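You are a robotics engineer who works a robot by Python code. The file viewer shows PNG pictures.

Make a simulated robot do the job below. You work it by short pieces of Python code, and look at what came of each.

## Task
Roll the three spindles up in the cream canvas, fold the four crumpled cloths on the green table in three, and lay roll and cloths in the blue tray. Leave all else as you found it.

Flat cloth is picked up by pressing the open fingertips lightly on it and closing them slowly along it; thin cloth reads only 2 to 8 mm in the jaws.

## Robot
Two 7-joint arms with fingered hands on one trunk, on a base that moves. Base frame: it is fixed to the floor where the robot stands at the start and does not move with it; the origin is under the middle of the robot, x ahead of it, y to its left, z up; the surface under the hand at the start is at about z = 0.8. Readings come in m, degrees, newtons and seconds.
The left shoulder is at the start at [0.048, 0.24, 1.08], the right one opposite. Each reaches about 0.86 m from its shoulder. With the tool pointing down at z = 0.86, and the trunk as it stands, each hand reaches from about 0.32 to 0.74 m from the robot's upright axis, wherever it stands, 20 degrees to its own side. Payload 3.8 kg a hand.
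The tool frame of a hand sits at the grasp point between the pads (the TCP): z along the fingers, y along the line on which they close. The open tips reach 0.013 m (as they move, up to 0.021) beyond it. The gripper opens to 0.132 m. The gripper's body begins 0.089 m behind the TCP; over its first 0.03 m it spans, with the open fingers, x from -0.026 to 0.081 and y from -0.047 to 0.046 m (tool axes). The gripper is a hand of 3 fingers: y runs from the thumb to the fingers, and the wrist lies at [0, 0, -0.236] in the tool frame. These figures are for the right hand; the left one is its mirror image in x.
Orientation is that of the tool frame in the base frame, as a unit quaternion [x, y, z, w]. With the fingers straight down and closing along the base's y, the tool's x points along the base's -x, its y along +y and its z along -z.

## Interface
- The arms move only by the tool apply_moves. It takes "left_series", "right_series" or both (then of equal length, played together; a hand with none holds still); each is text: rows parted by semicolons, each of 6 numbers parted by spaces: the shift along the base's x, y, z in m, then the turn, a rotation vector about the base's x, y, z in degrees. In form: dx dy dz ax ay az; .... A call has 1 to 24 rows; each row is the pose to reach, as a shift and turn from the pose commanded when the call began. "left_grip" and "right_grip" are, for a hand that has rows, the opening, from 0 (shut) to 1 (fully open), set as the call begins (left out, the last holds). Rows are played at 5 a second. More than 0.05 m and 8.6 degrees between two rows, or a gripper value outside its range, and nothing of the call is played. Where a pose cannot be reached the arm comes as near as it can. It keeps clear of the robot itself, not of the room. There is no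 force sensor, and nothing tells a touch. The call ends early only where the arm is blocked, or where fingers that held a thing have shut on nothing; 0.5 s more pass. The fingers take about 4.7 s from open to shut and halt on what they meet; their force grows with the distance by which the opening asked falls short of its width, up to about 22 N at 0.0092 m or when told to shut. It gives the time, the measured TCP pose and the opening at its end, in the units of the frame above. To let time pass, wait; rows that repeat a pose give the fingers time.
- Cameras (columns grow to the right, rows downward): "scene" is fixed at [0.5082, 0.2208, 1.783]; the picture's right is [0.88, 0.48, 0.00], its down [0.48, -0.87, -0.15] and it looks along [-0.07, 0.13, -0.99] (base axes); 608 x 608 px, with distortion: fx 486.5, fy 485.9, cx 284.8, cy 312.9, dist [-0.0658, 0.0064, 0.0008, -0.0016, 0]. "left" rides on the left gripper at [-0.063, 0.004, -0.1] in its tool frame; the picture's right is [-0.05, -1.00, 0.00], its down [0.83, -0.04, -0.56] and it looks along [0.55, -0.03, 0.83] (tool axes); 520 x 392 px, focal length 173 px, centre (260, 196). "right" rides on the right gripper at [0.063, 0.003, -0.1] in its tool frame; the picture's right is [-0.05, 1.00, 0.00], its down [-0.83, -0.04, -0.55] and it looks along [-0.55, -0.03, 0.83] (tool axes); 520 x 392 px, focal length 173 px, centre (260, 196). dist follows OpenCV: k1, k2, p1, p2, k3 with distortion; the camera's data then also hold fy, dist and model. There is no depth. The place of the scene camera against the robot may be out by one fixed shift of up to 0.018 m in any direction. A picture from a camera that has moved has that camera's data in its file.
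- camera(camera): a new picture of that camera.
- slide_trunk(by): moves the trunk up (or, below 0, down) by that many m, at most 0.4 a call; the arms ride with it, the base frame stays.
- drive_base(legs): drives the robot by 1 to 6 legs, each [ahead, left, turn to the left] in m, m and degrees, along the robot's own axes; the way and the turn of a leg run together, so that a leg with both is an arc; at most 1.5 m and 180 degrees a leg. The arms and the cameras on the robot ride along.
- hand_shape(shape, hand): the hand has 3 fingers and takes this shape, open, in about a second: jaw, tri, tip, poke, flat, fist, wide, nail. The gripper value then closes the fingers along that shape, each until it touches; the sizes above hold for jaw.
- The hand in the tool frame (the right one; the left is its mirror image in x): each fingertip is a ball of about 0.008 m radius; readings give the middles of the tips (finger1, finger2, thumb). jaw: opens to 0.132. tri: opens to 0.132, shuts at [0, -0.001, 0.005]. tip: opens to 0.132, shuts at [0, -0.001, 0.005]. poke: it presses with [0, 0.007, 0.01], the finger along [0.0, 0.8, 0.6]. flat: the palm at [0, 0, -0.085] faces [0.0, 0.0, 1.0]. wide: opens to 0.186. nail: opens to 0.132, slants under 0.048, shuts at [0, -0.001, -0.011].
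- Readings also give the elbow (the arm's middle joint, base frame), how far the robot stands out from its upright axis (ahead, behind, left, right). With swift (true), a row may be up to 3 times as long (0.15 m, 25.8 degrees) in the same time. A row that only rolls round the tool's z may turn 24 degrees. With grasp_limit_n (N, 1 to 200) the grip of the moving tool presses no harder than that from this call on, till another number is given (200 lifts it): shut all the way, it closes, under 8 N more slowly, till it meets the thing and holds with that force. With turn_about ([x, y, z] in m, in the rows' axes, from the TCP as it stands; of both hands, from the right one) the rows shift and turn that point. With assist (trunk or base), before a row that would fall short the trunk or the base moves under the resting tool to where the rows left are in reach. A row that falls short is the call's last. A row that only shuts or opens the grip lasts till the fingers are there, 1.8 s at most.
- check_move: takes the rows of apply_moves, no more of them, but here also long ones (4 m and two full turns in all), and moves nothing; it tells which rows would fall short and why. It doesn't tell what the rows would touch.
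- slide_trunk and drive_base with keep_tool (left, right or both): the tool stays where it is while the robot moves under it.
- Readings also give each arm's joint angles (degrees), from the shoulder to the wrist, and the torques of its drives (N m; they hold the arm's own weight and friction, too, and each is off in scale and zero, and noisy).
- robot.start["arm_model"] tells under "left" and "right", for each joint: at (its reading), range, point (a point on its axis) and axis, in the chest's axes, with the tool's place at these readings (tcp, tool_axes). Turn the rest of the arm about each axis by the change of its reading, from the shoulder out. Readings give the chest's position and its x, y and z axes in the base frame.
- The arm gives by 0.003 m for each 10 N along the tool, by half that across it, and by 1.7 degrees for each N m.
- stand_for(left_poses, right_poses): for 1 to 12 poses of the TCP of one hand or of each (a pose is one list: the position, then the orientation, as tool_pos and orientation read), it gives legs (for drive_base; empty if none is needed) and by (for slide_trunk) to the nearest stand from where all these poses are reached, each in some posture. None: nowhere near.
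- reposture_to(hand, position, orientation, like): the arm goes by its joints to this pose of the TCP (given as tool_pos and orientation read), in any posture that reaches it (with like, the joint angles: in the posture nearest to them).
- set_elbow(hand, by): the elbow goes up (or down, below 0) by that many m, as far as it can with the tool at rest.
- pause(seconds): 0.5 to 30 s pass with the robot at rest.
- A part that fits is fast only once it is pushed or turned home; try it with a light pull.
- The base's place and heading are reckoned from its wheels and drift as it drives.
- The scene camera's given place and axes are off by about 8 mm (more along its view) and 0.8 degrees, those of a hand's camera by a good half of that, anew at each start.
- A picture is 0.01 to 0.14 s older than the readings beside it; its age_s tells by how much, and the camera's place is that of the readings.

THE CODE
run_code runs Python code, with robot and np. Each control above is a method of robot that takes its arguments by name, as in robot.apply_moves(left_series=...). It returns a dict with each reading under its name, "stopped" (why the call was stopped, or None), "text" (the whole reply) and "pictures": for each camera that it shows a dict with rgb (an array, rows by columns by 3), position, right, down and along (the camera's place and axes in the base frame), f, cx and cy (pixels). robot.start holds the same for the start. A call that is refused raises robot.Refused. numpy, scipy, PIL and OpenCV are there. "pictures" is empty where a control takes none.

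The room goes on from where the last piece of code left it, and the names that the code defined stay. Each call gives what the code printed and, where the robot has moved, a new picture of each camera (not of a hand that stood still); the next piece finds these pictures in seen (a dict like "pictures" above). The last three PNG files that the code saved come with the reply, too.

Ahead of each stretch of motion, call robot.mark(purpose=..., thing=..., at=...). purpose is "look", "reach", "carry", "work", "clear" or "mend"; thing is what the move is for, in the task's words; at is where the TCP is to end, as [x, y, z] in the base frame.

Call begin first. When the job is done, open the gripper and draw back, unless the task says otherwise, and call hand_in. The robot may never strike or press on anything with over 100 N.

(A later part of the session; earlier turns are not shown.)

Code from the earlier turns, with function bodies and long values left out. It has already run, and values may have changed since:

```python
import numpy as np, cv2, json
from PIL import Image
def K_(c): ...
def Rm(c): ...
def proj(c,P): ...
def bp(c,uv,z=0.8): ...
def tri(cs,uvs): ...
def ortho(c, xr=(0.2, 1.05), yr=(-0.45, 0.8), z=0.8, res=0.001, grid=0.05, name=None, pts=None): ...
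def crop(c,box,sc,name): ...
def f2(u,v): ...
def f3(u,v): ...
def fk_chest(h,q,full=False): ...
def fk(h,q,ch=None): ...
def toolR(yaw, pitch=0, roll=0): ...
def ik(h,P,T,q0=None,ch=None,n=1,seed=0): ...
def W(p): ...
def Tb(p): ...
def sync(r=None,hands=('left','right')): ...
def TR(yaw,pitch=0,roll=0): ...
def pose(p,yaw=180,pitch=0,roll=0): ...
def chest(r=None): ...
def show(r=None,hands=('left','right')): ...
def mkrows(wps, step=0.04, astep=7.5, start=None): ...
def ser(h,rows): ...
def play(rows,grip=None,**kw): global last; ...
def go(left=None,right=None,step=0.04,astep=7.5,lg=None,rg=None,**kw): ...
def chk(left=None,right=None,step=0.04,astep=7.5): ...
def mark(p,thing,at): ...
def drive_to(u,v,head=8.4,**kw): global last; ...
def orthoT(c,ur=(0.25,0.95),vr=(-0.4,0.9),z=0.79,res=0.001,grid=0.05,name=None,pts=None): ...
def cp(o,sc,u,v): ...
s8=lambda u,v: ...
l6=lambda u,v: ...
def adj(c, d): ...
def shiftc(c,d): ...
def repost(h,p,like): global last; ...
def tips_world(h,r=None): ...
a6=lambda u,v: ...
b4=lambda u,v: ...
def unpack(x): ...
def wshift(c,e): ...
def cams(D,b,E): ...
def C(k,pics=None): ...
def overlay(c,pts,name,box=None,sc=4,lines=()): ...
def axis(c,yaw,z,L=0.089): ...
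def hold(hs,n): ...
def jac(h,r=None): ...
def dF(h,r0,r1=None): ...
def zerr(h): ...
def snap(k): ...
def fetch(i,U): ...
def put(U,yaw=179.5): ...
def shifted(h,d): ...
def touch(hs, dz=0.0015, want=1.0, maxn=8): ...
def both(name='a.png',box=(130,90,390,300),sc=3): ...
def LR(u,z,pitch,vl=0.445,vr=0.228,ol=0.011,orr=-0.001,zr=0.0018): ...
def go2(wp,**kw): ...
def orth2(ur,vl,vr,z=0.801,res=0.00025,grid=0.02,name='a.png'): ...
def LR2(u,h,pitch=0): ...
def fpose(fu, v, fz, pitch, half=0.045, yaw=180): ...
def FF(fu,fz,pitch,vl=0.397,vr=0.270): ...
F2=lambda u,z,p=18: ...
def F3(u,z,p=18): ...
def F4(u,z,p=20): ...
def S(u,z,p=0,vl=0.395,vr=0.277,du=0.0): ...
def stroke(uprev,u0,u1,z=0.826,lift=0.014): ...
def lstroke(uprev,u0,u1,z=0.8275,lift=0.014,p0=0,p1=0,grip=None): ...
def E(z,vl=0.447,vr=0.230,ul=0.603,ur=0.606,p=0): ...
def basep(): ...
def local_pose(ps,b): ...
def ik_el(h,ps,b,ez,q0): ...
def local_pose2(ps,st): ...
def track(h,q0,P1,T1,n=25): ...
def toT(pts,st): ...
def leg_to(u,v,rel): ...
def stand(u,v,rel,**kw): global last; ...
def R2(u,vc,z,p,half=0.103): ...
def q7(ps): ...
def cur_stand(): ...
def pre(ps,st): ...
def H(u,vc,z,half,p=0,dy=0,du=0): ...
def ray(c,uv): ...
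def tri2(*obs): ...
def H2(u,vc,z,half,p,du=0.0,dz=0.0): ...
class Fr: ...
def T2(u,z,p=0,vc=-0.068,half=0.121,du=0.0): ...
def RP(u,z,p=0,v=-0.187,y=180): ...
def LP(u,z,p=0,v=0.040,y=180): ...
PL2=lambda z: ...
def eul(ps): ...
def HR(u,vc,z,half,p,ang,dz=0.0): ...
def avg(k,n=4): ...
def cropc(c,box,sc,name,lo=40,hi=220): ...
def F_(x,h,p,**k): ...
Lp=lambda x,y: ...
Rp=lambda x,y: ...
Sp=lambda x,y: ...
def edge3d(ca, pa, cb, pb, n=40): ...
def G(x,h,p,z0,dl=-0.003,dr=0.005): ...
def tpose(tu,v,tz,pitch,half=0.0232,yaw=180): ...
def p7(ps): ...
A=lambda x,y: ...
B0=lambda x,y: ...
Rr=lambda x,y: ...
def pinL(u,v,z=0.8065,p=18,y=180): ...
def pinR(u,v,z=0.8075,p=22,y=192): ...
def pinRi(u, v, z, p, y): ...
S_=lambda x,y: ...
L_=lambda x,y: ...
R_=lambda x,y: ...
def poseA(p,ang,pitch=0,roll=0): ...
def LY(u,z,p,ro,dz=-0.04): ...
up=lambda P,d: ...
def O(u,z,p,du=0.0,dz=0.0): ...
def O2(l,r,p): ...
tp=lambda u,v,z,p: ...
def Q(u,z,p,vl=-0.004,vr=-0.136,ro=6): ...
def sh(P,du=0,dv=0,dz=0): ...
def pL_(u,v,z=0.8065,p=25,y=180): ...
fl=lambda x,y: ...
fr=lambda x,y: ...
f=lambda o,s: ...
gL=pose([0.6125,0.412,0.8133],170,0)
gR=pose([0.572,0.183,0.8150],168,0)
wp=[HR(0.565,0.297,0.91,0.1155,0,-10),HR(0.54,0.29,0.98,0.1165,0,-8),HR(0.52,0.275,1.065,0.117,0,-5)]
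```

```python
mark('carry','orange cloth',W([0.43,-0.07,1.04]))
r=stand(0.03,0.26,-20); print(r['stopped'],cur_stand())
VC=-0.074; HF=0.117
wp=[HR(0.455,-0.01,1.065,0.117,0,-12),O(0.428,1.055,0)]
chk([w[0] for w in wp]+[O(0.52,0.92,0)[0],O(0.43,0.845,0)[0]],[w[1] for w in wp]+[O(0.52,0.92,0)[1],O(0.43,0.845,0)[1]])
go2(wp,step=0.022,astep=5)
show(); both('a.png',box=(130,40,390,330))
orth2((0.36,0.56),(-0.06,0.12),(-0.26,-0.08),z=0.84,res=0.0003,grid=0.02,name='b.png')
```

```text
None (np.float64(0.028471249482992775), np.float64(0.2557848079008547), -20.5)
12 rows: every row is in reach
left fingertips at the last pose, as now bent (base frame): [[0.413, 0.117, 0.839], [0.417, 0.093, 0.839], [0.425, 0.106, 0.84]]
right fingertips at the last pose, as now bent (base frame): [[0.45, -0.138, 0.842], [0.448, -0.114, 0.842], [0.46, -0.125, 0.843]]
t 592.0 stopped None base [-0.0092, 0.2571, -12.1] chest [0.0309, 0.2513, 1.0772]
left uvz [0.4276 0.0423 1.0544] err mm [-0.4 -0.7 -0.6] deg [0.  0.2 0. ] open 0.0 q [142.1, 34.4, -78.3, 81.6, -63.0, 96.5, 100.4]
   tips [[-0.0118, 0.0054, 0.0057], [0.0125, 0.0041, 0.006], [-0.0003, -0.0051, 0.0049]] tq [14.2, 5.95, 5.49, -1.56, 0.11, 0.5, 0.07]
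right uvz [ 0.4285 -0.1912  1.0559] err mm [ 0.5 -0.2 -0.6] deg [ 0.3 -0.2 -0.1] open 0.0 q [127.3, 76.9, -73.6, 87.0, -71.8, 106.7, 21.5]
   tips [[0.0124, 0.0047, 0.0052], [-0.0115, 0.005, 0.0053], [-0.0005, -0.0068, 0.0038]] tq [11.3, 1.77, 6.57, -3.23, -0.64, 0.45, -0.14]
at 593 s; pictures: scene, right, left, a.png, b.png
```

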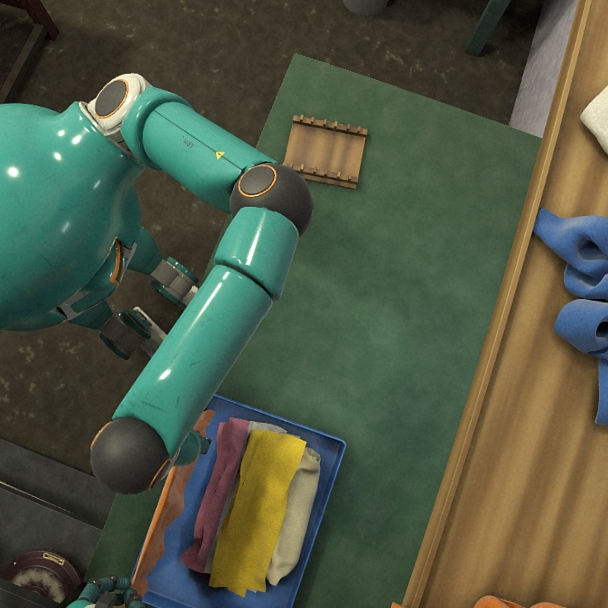

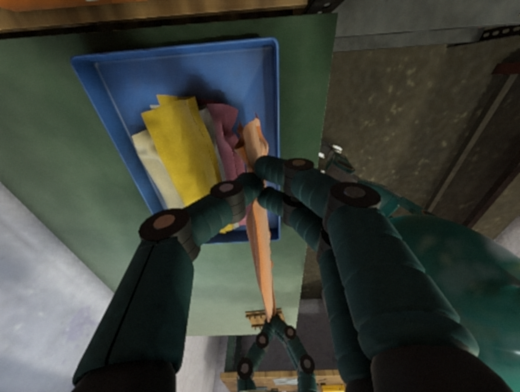

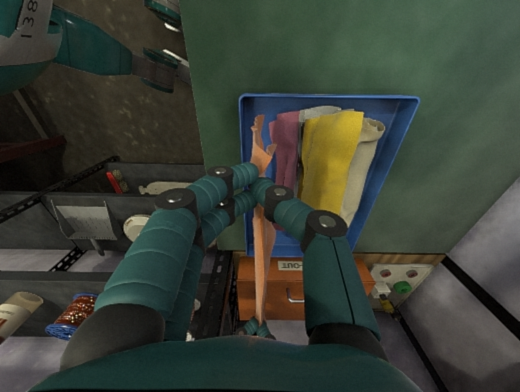

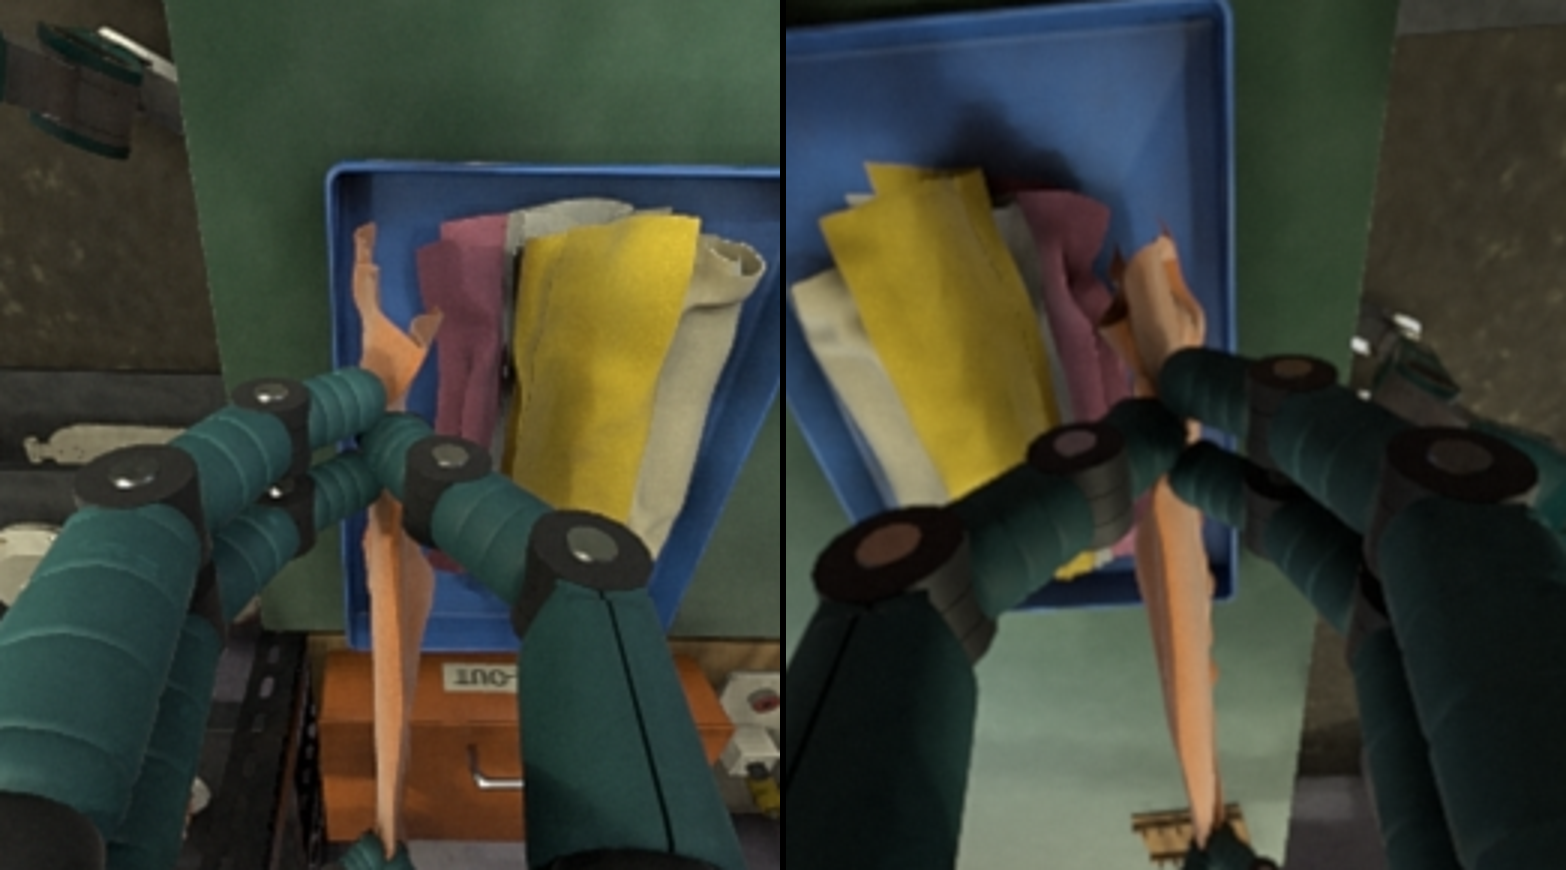

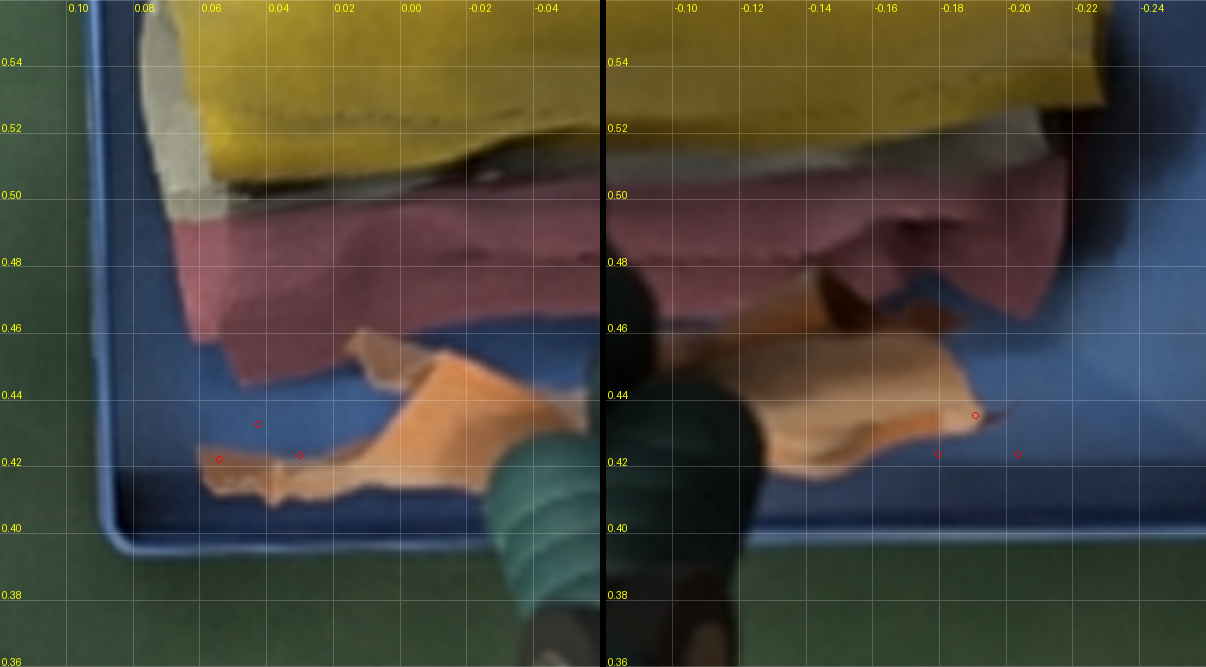

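```python
wp=[O(0.423,1.012,0),O(0.432,0.998,0),O(0.465,0.97,0),O(0.505,0.938,0)]
mark('work','orange cloth',wp[-1][0][0])
go2(wp,step=[0.016,0.01,0.013,0.013])
show(); both('a.png',box=(130,40,390,330))
orth2((0.38,0.58),(-0.06,0.12),(-0.26,-0.08),z=0.812,res=0.0003,grid=0.02,name='b.png')
```

```text
t 596.1 stopped None base [-0.0092, 0.2571, -12.1] chest [0.0306, 0.2514, 1.0774]
left uvz [0.5047 0.0426 0.9376] err mm [-0.3 -0.4 -0.4] deg [ 0.2 -0.  -0.1] open 0.0 q [130.1, 34.3, -84.4, 78.4, -73.0, 87.8, 91.6]
   tips [[-0.0118, 0.0054, 0.0057], [0.0125, 0.0041, 0.006], [-0.0003, -0.0051, 0.0049]] tq [16.46, 5.63, 5.6, -1.18, 0.01, 0.38, 0.12]
right uvz [ 0.505  -0.1912  0.9392] err mm [-0.  -0.2 -0.3] deg [-0.1 -0.1 -0.2] open 0.0 q [117.8, 65.7, -79.0, 76.7, -79.0, 93.5, 17.2]
   tips [[0.0124, 0.0047, 0.0052], [-0.0115, 0.005, 0.0053], [-0.0005, -0.0068, 0.0038]] tq [13.59, 4.52, 6.22, -2.98, -0.48, 0.3, -0.13]
at 597 s; pictures: scene, right, left, a.png, b.png
```

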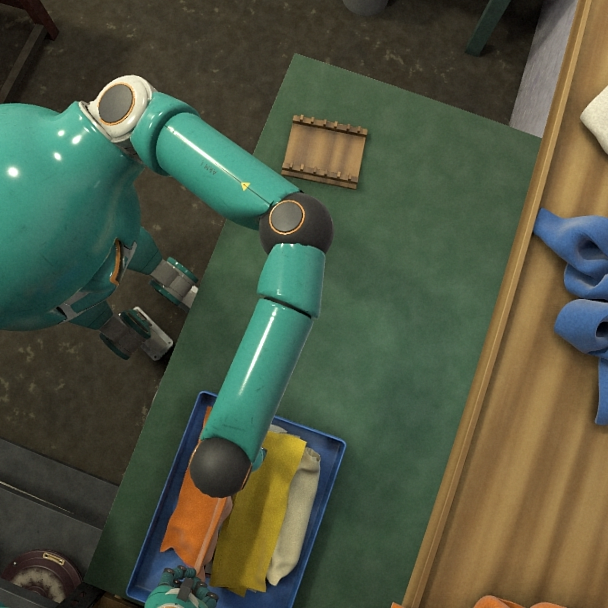

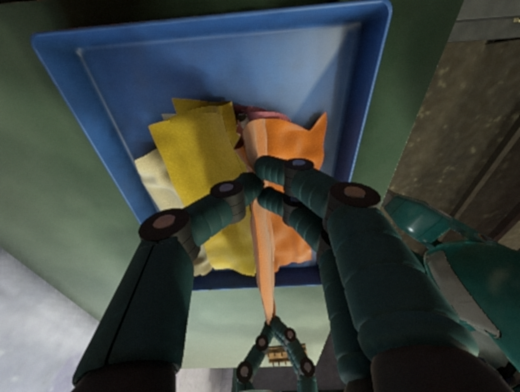

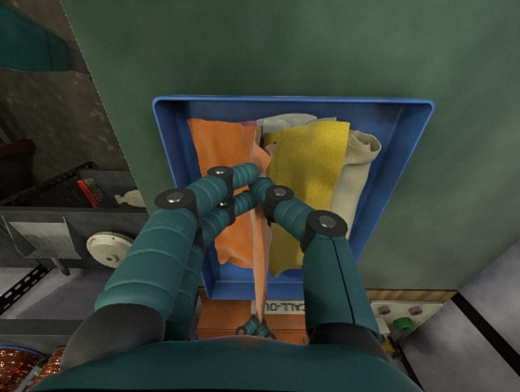

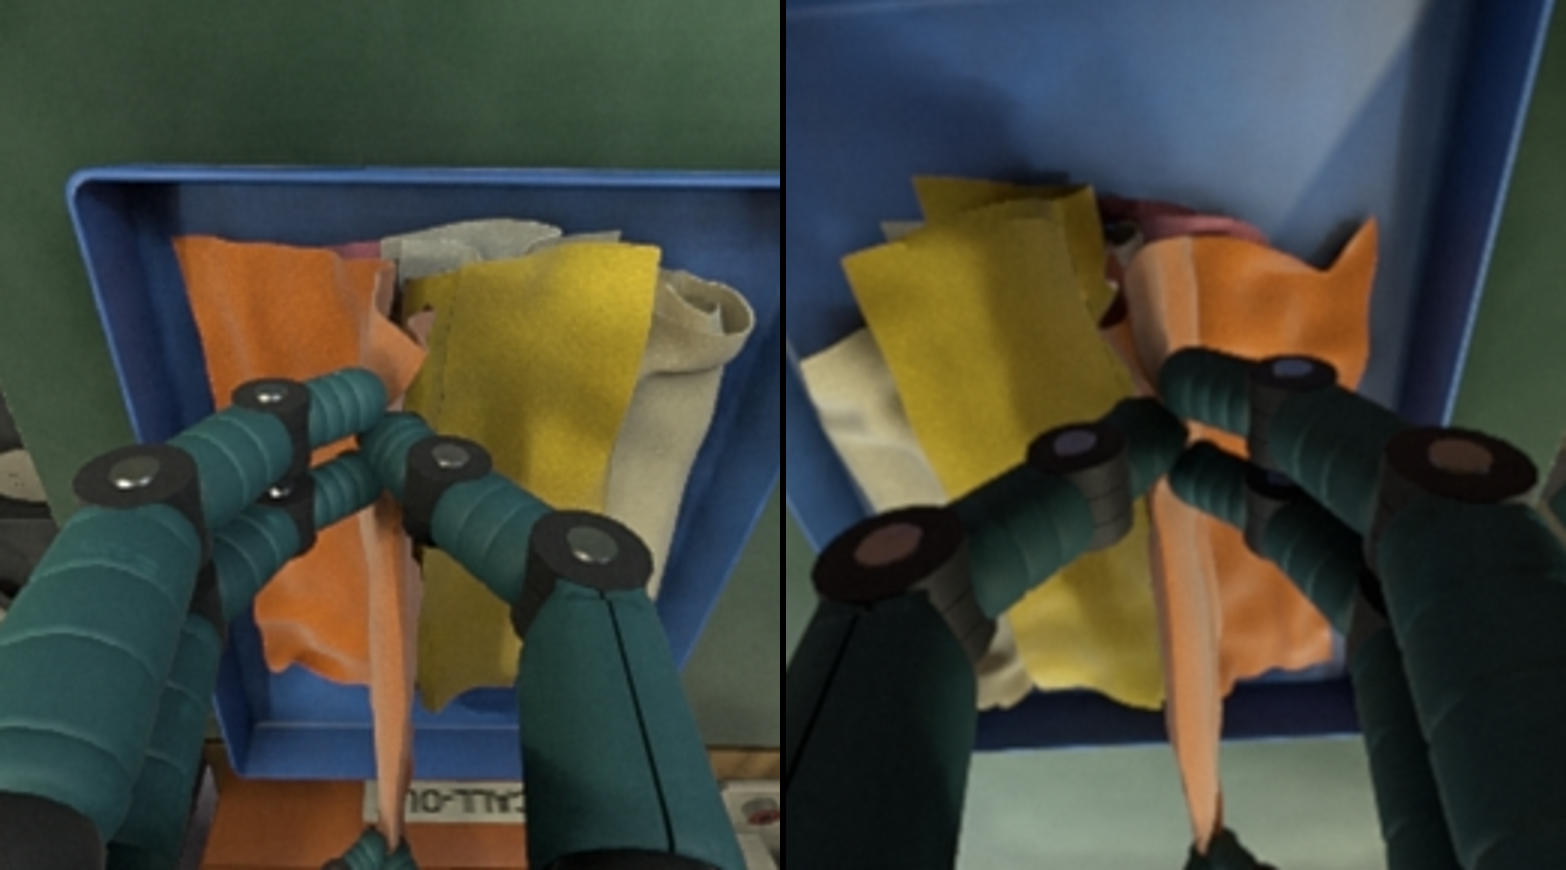

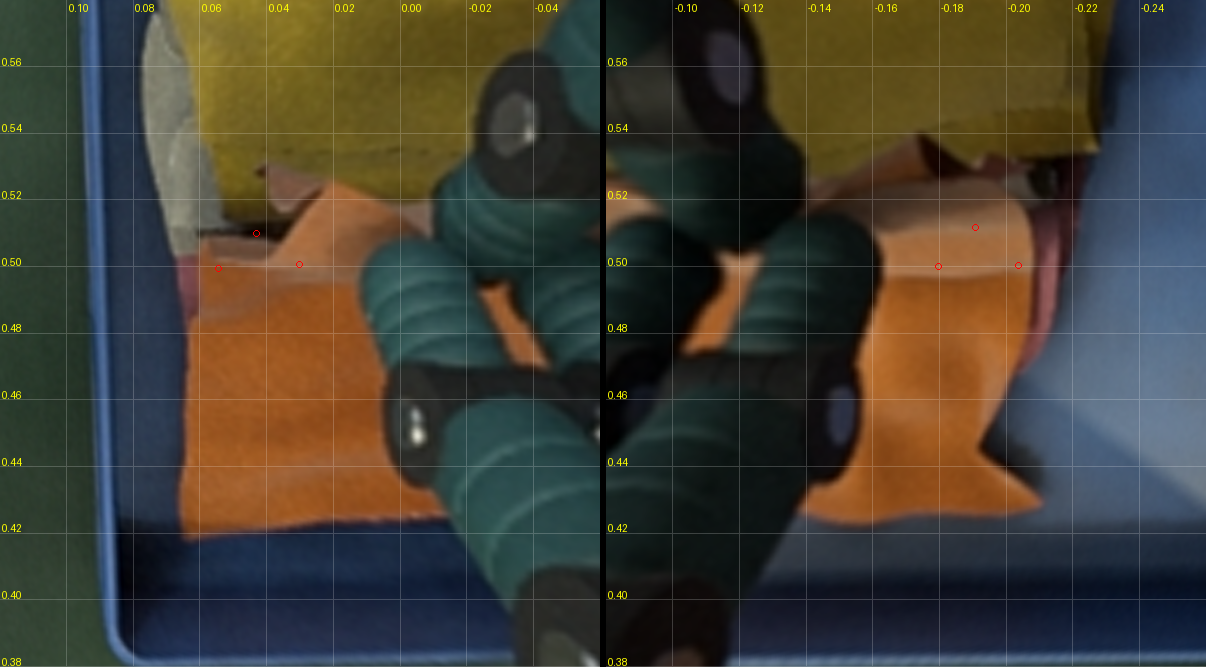

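```python
wp=[O(0.519,0.926,0),O(0.511,0.912,0),O(0.482,0.884,0),O(0.455,0.859,0)]
mark('work','orange cloth',wp[-1][0][0])
go2(wp,step=[0.008,0.008,0.012,0.012])
show(); both('a.png',box=(130,40,390,330))
orth2((0.38,0.58),(-0.06,0.12),(-0.26,-0.08),z=0.82,res=0.0003,grid=0.02,name='b.png')
```

```text
t 600.0 stopped None base [-0.0091, 0.2571, -12.1] chest [0.0309, 0.2514, 1.0775]
left uvz [0.4547 0.0428 0.8586] err mm [-0.3 -0.2 -0.4] deg [ 0.2 -0.1  0. ] open 0.0 q [125.8, 32.4, -88.9, 89.5, -77.9, 78.7, 102.5]
   tips [[-0.0118, 0.0054, 0.0057], [0.0125, 0.0041, 0.006], [-0.0003, -0.0051, 0.0049]] tq [15.32, 5.1, 5.34, -0.63, 0.11, 0.47, 0.1]
right uvz [ 0.455  -0.191   0.8605] err mm [-0. -0.  0.] deg [-0.1 -0.1 -0.2] open 0.0 q [108.7, 73.6, -79.9, 93.1, -82.4, 83.8, 23.4]
   tips [[0.0124, 0.0047, 0.0052], [-0.0115, 0.005, 0.0053], [-0.0005, -0.0068, 0.0038]] tq [12.43, 5.85, 6.98, -2.61, -0.48, 0.46, 0.02]
at 600 s; pictures: scene, right, left, a.png, b.png
```

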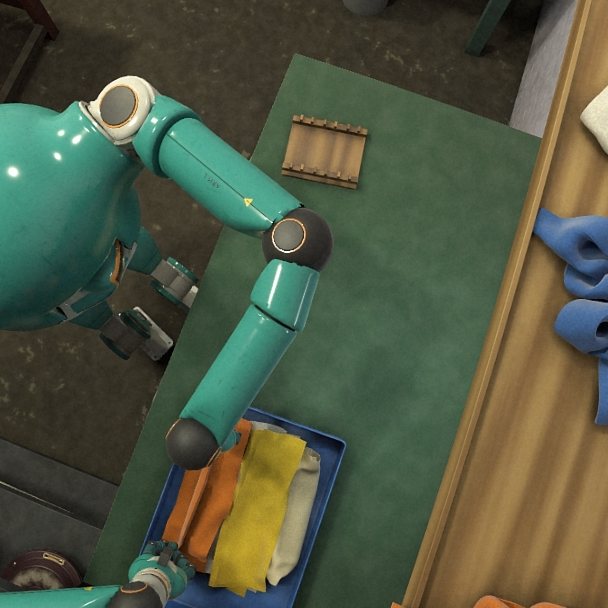

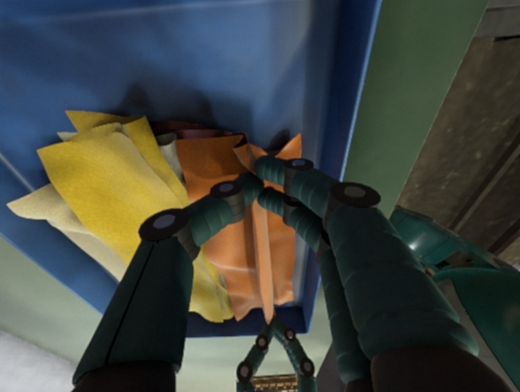

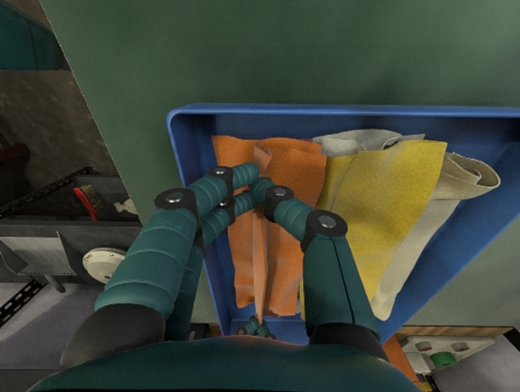

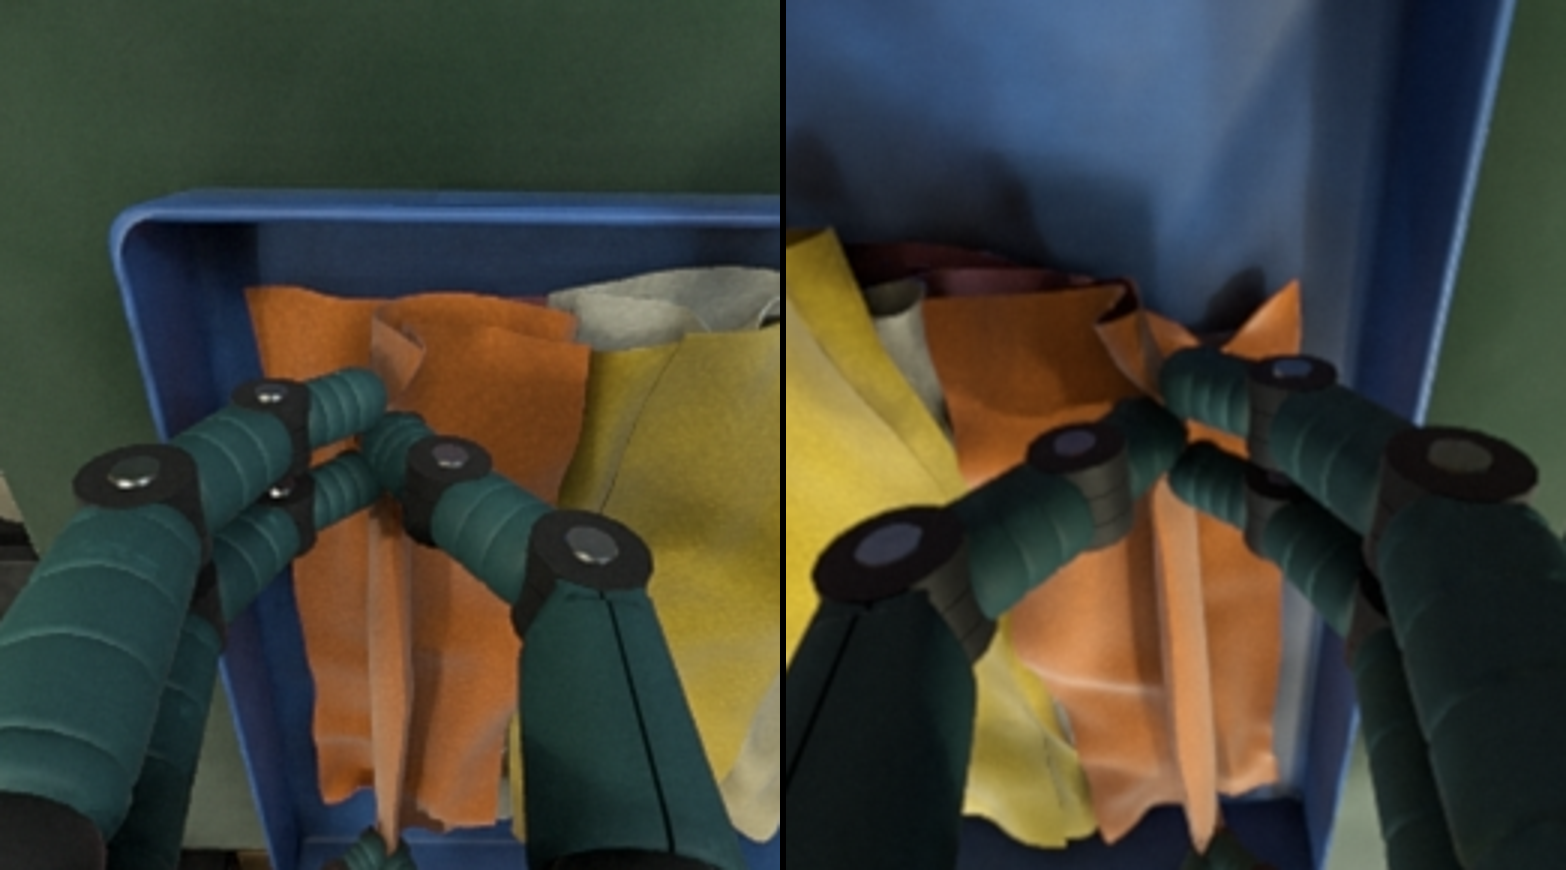

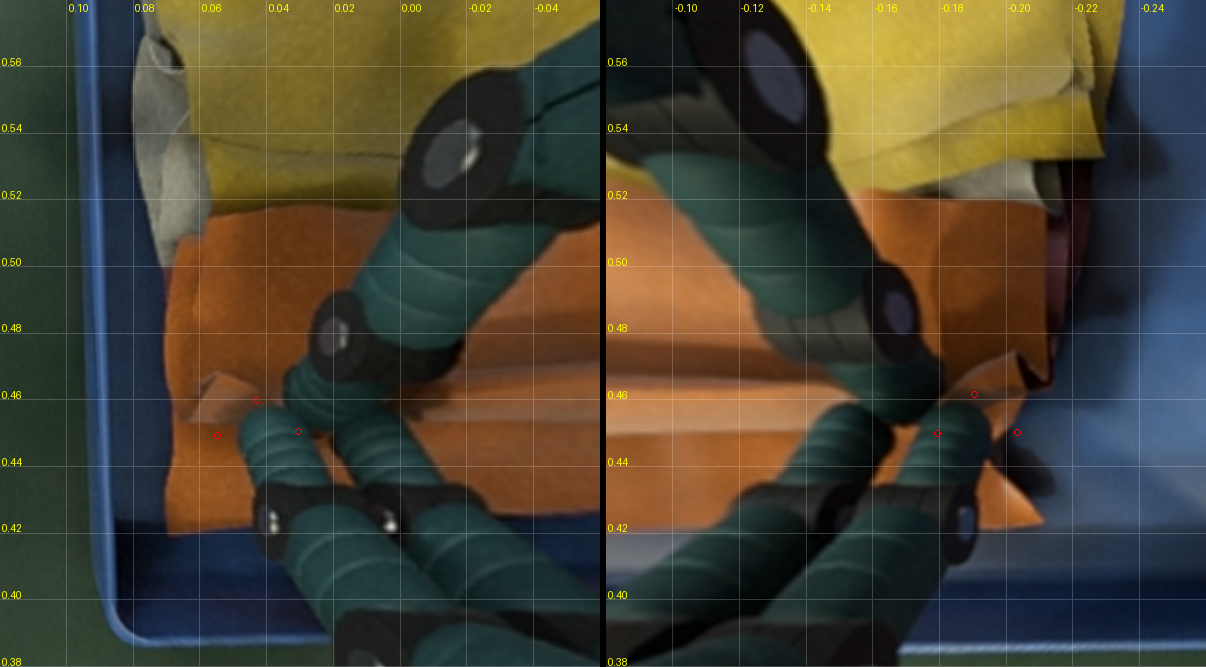

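```python
mark('work','orange cloth',O(0.432,0.845,0)[0][0])
go2([O(0.433,0.8445,0)],step=0.01)
rows=[O(0.432,0.8445,0),O(0.430,0.846,0),O(0.428,0.849,0),O(0.428,0.856,0)]
mark('clear','orange cloth',O(0.45,0.90,0)[0][0])
play({'left':[r[0] for r in rows],'right':[r[1] for r in rows]},{'left':0.13,'right':0.13},grasp_limit_n=12)
both('a.png',box=(130,40,390,330))
go2([O(0.432,0.875,0),O(0.45,0.905,0)],step=0.02,lg=0.4,rg=0.4)
show()
orth2((0.38,0.58),(-0.06,0.12),(-0.26,-0.08),z=0.82,res=0.0003,grid=0.02,name='b.png')
```

```text
t 603.6 stopped None base [-0.0091, 0.2571, -12.1] chest [0.0308, 0.2517, 1.0776]
left uvz [0.4503 0.0428 0.9052] err mm [ 0.3 -0.2  0.2] deg [0.2 0.1 0. ] open 0.0525 q [129.4, 33.7, -86.1, 89.3, -74.2, 82.7, 102.2]
   tips [[-0.0121, 0.0339, 0.0052], [0.0116, 0.0337, 0.0046], [-0.0001, -0.0353, 0.0048]] tq [16.18, 4.6, 6.27, -0.94, -0.02, -0.01, 0.08]
right uvz [ 0.4492 -0.1909  0.9068] err mm [-0.8  0.1  0.3] deg [-0.2  0.  -0.2] open 0.0529 q [113.2, 75.4, -79.0, 93.5, -79.3, 88.6, 23.2]
   tips [[0.0116, 0.0342, 0.005], [-0.0132, 0.0342, 0.0045], [-0.0001, -0.0346, 0.0035]] tq [12.69, 4.13, 7.06, -1.48, -0.3, -0.02, -0.1]
at 604 s; pictures: scene, right, left, a.png, b.png
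```

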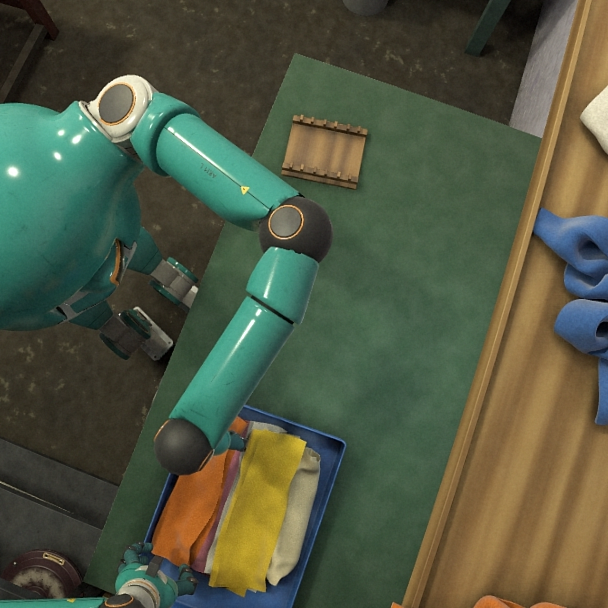

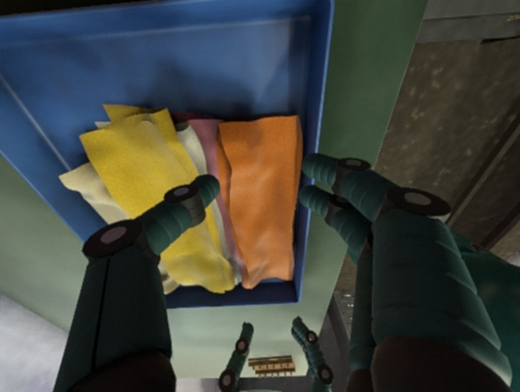

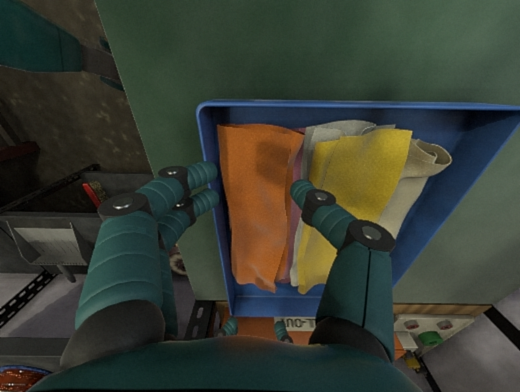

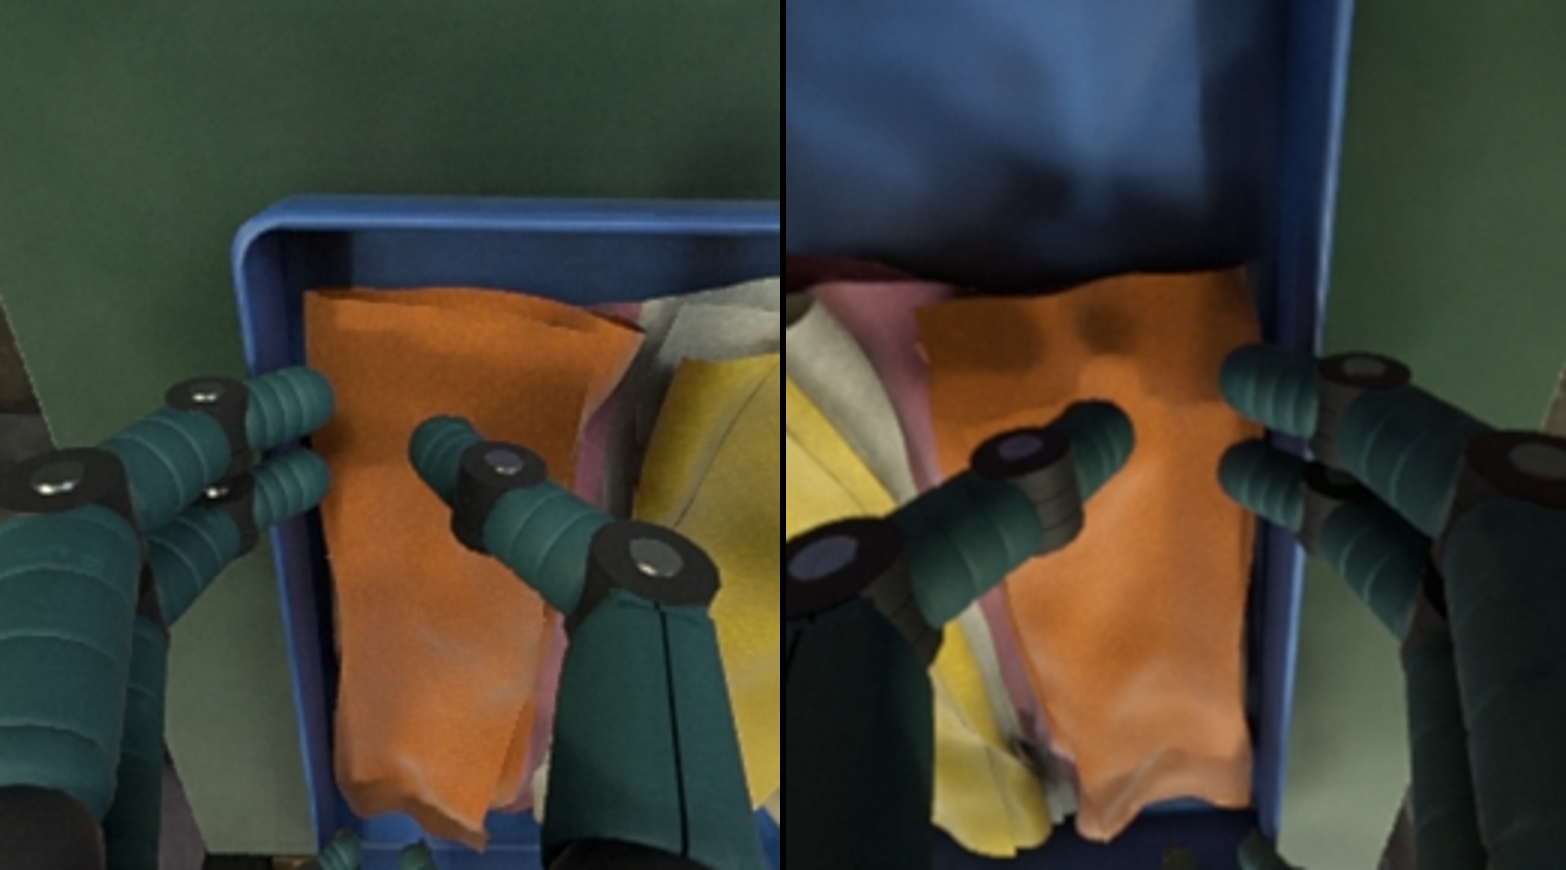

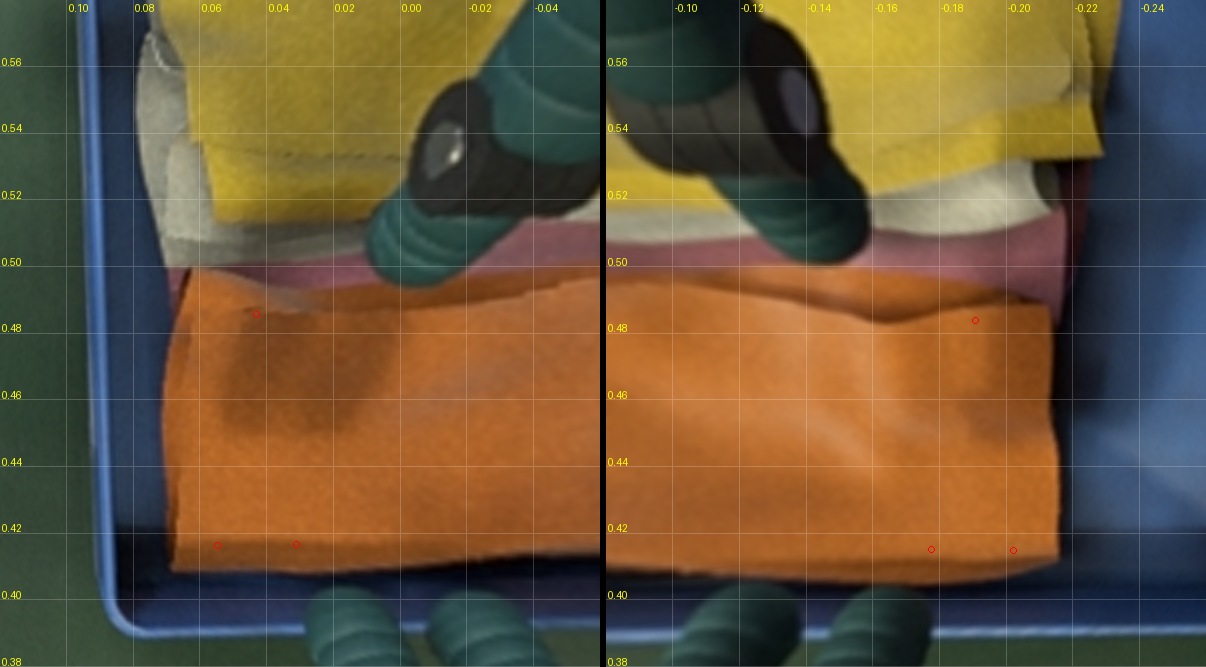

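```python
eL=pose([0.44,0.27,1.02],170,0); eR=pose([0.36,0.03,1.02],170,0)
mark('clear','blue tray',eL[0])
wp=[(pose([0.45,0.09,0.97],178,0),pose([0.43,-0.145,0.97],178,0)),(eL,eR)]
chk([w[0] for w in wp],[w[1] for w in wp])
go2(wp,step=0.035,lg=1.0,rg=1.0)
show()
cs=avg('scene',8)
orthoT(cs,(0.36,0.72),(-0.32,0.12),z=0.825,res=0.0005,grid=0.05,name='a.png')
orthoT(cs,(0.28,0.90),(-0.35,0.9),z=0.80,res=0.0012,grid=0.1,name='b.png')
s0=robot.start['pictures']['scene']['rgb']
I=Image.new('RGB',(1222,608)); I.paste(Image.fromarray(s0),(0,0)); I.paste(Image.fromarray(cs['rgb'].astype(np.uint8)),(614,0)); I.save('c.png')
```

```text
7 rows: every row is in reach
left fingertips at the last pose, as now bent (base frame): [[0.362, 0.344, 1.015], [0.361, 0.321, 1.015], [0.431, 0.331, 1.016]]
right fingertips at the last pose, as now bent (base frame): [[0.317, 0.072, 1.015], [0.318, 0.096, 1.015], [0.387, 0.082, 1.016]]
t 605.9 stopped None base [-0.0091, 0.257, -12.1] chest [0.0306, 0.2515, 1.0769]
left uvz [0.4396 0.2706 1.0195] err mm [-0.4  0.6 -0.5] deg [-0.1  0.1 -0. ] open 0.1321 q [133.8, 75.8, -74.7, 123.6, -60.6, 94.3, 89.5]
   tips [[-0.0118, 0.0736, 0.0046], [0.0123, 0.0741, 0.0055], [0.0006, -0.0755, 0.0041]] tq [10.14, 0.26, 4.85, -2.59, 0.0, 0.09, 0.13]
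right uvz [0.3591 0.0302 1.0196] err mm [-0.9  0.2 -0.4] deg [-0.2  0.1 -0. ] open 0.1317 q [133.9, 64.7, -73.7, 118.1, -62.1, 94.1, 74.5]
   tips [[0.0125, 0.0745, 0.005], [-0.0121, 0.0739, 0.0055], [0.0004, -0.0757, 0.0043]] tq [10.45, 2.46, 6.09, -4.19, -0.15, 0.0, -0.17]
at 606 s; pictures: scene, right, left, a.png, b.png, c.png
```

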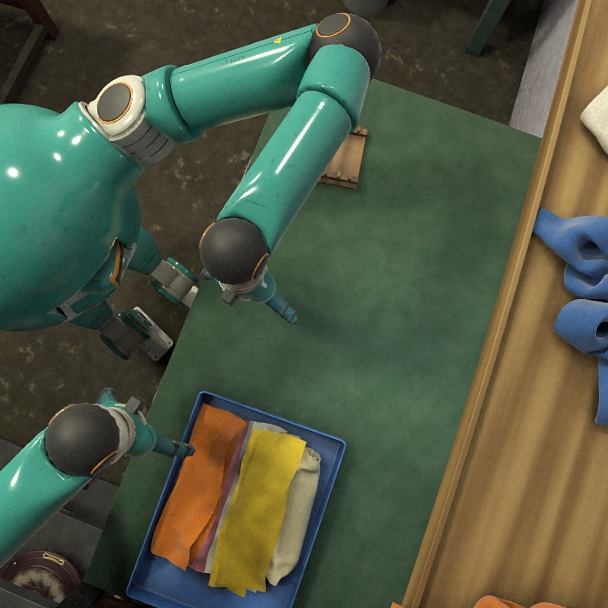

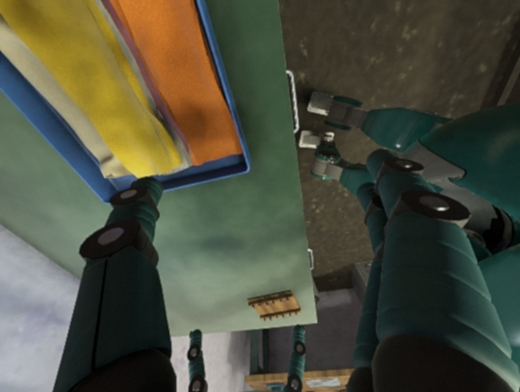

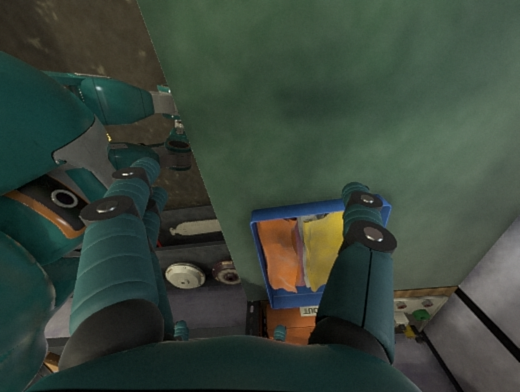

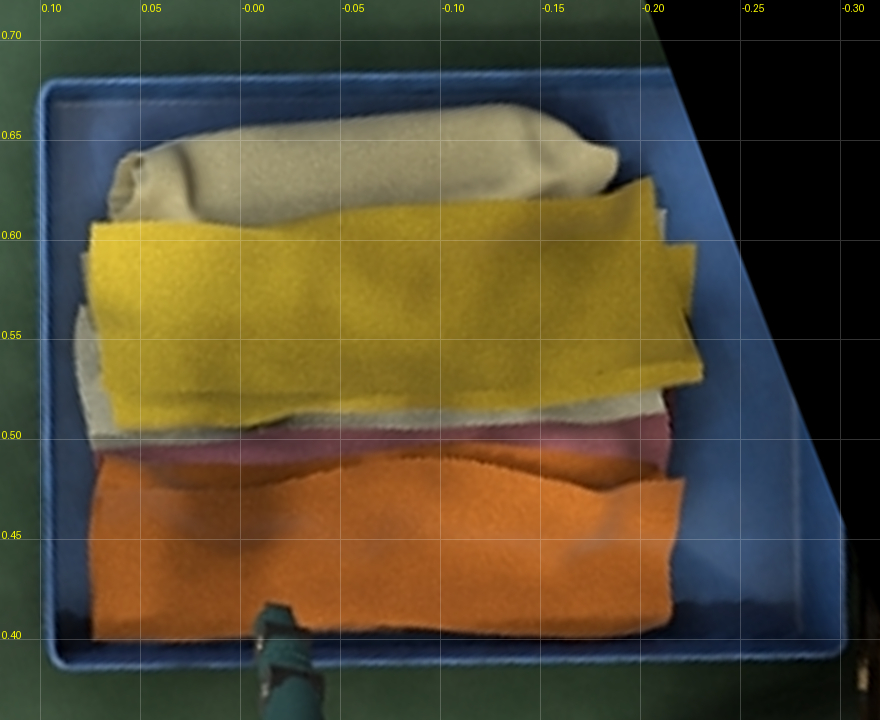

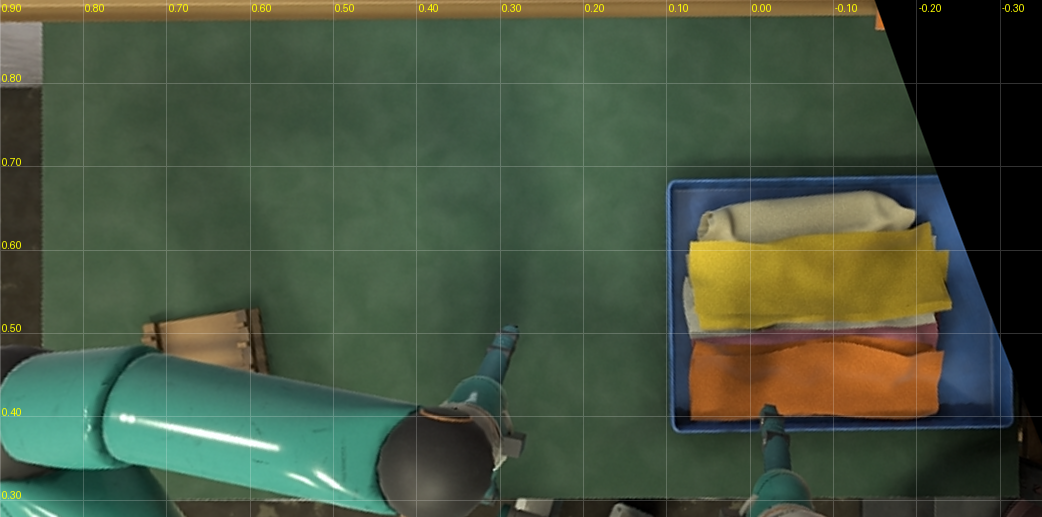

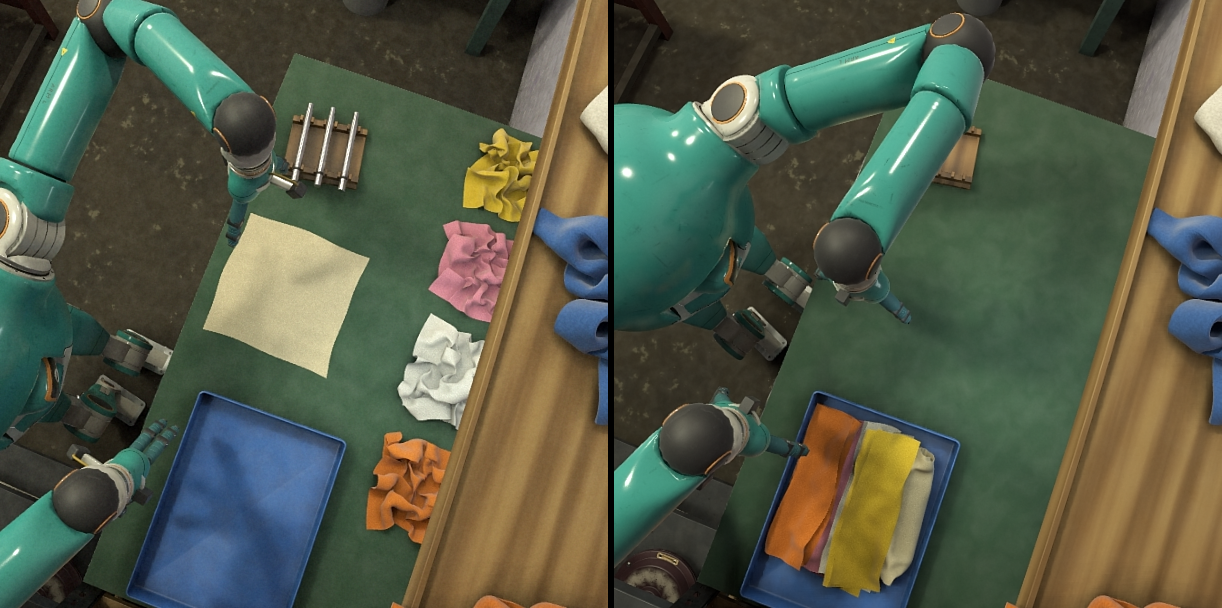

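Request:
hand_in()

```text
Handed in.
```

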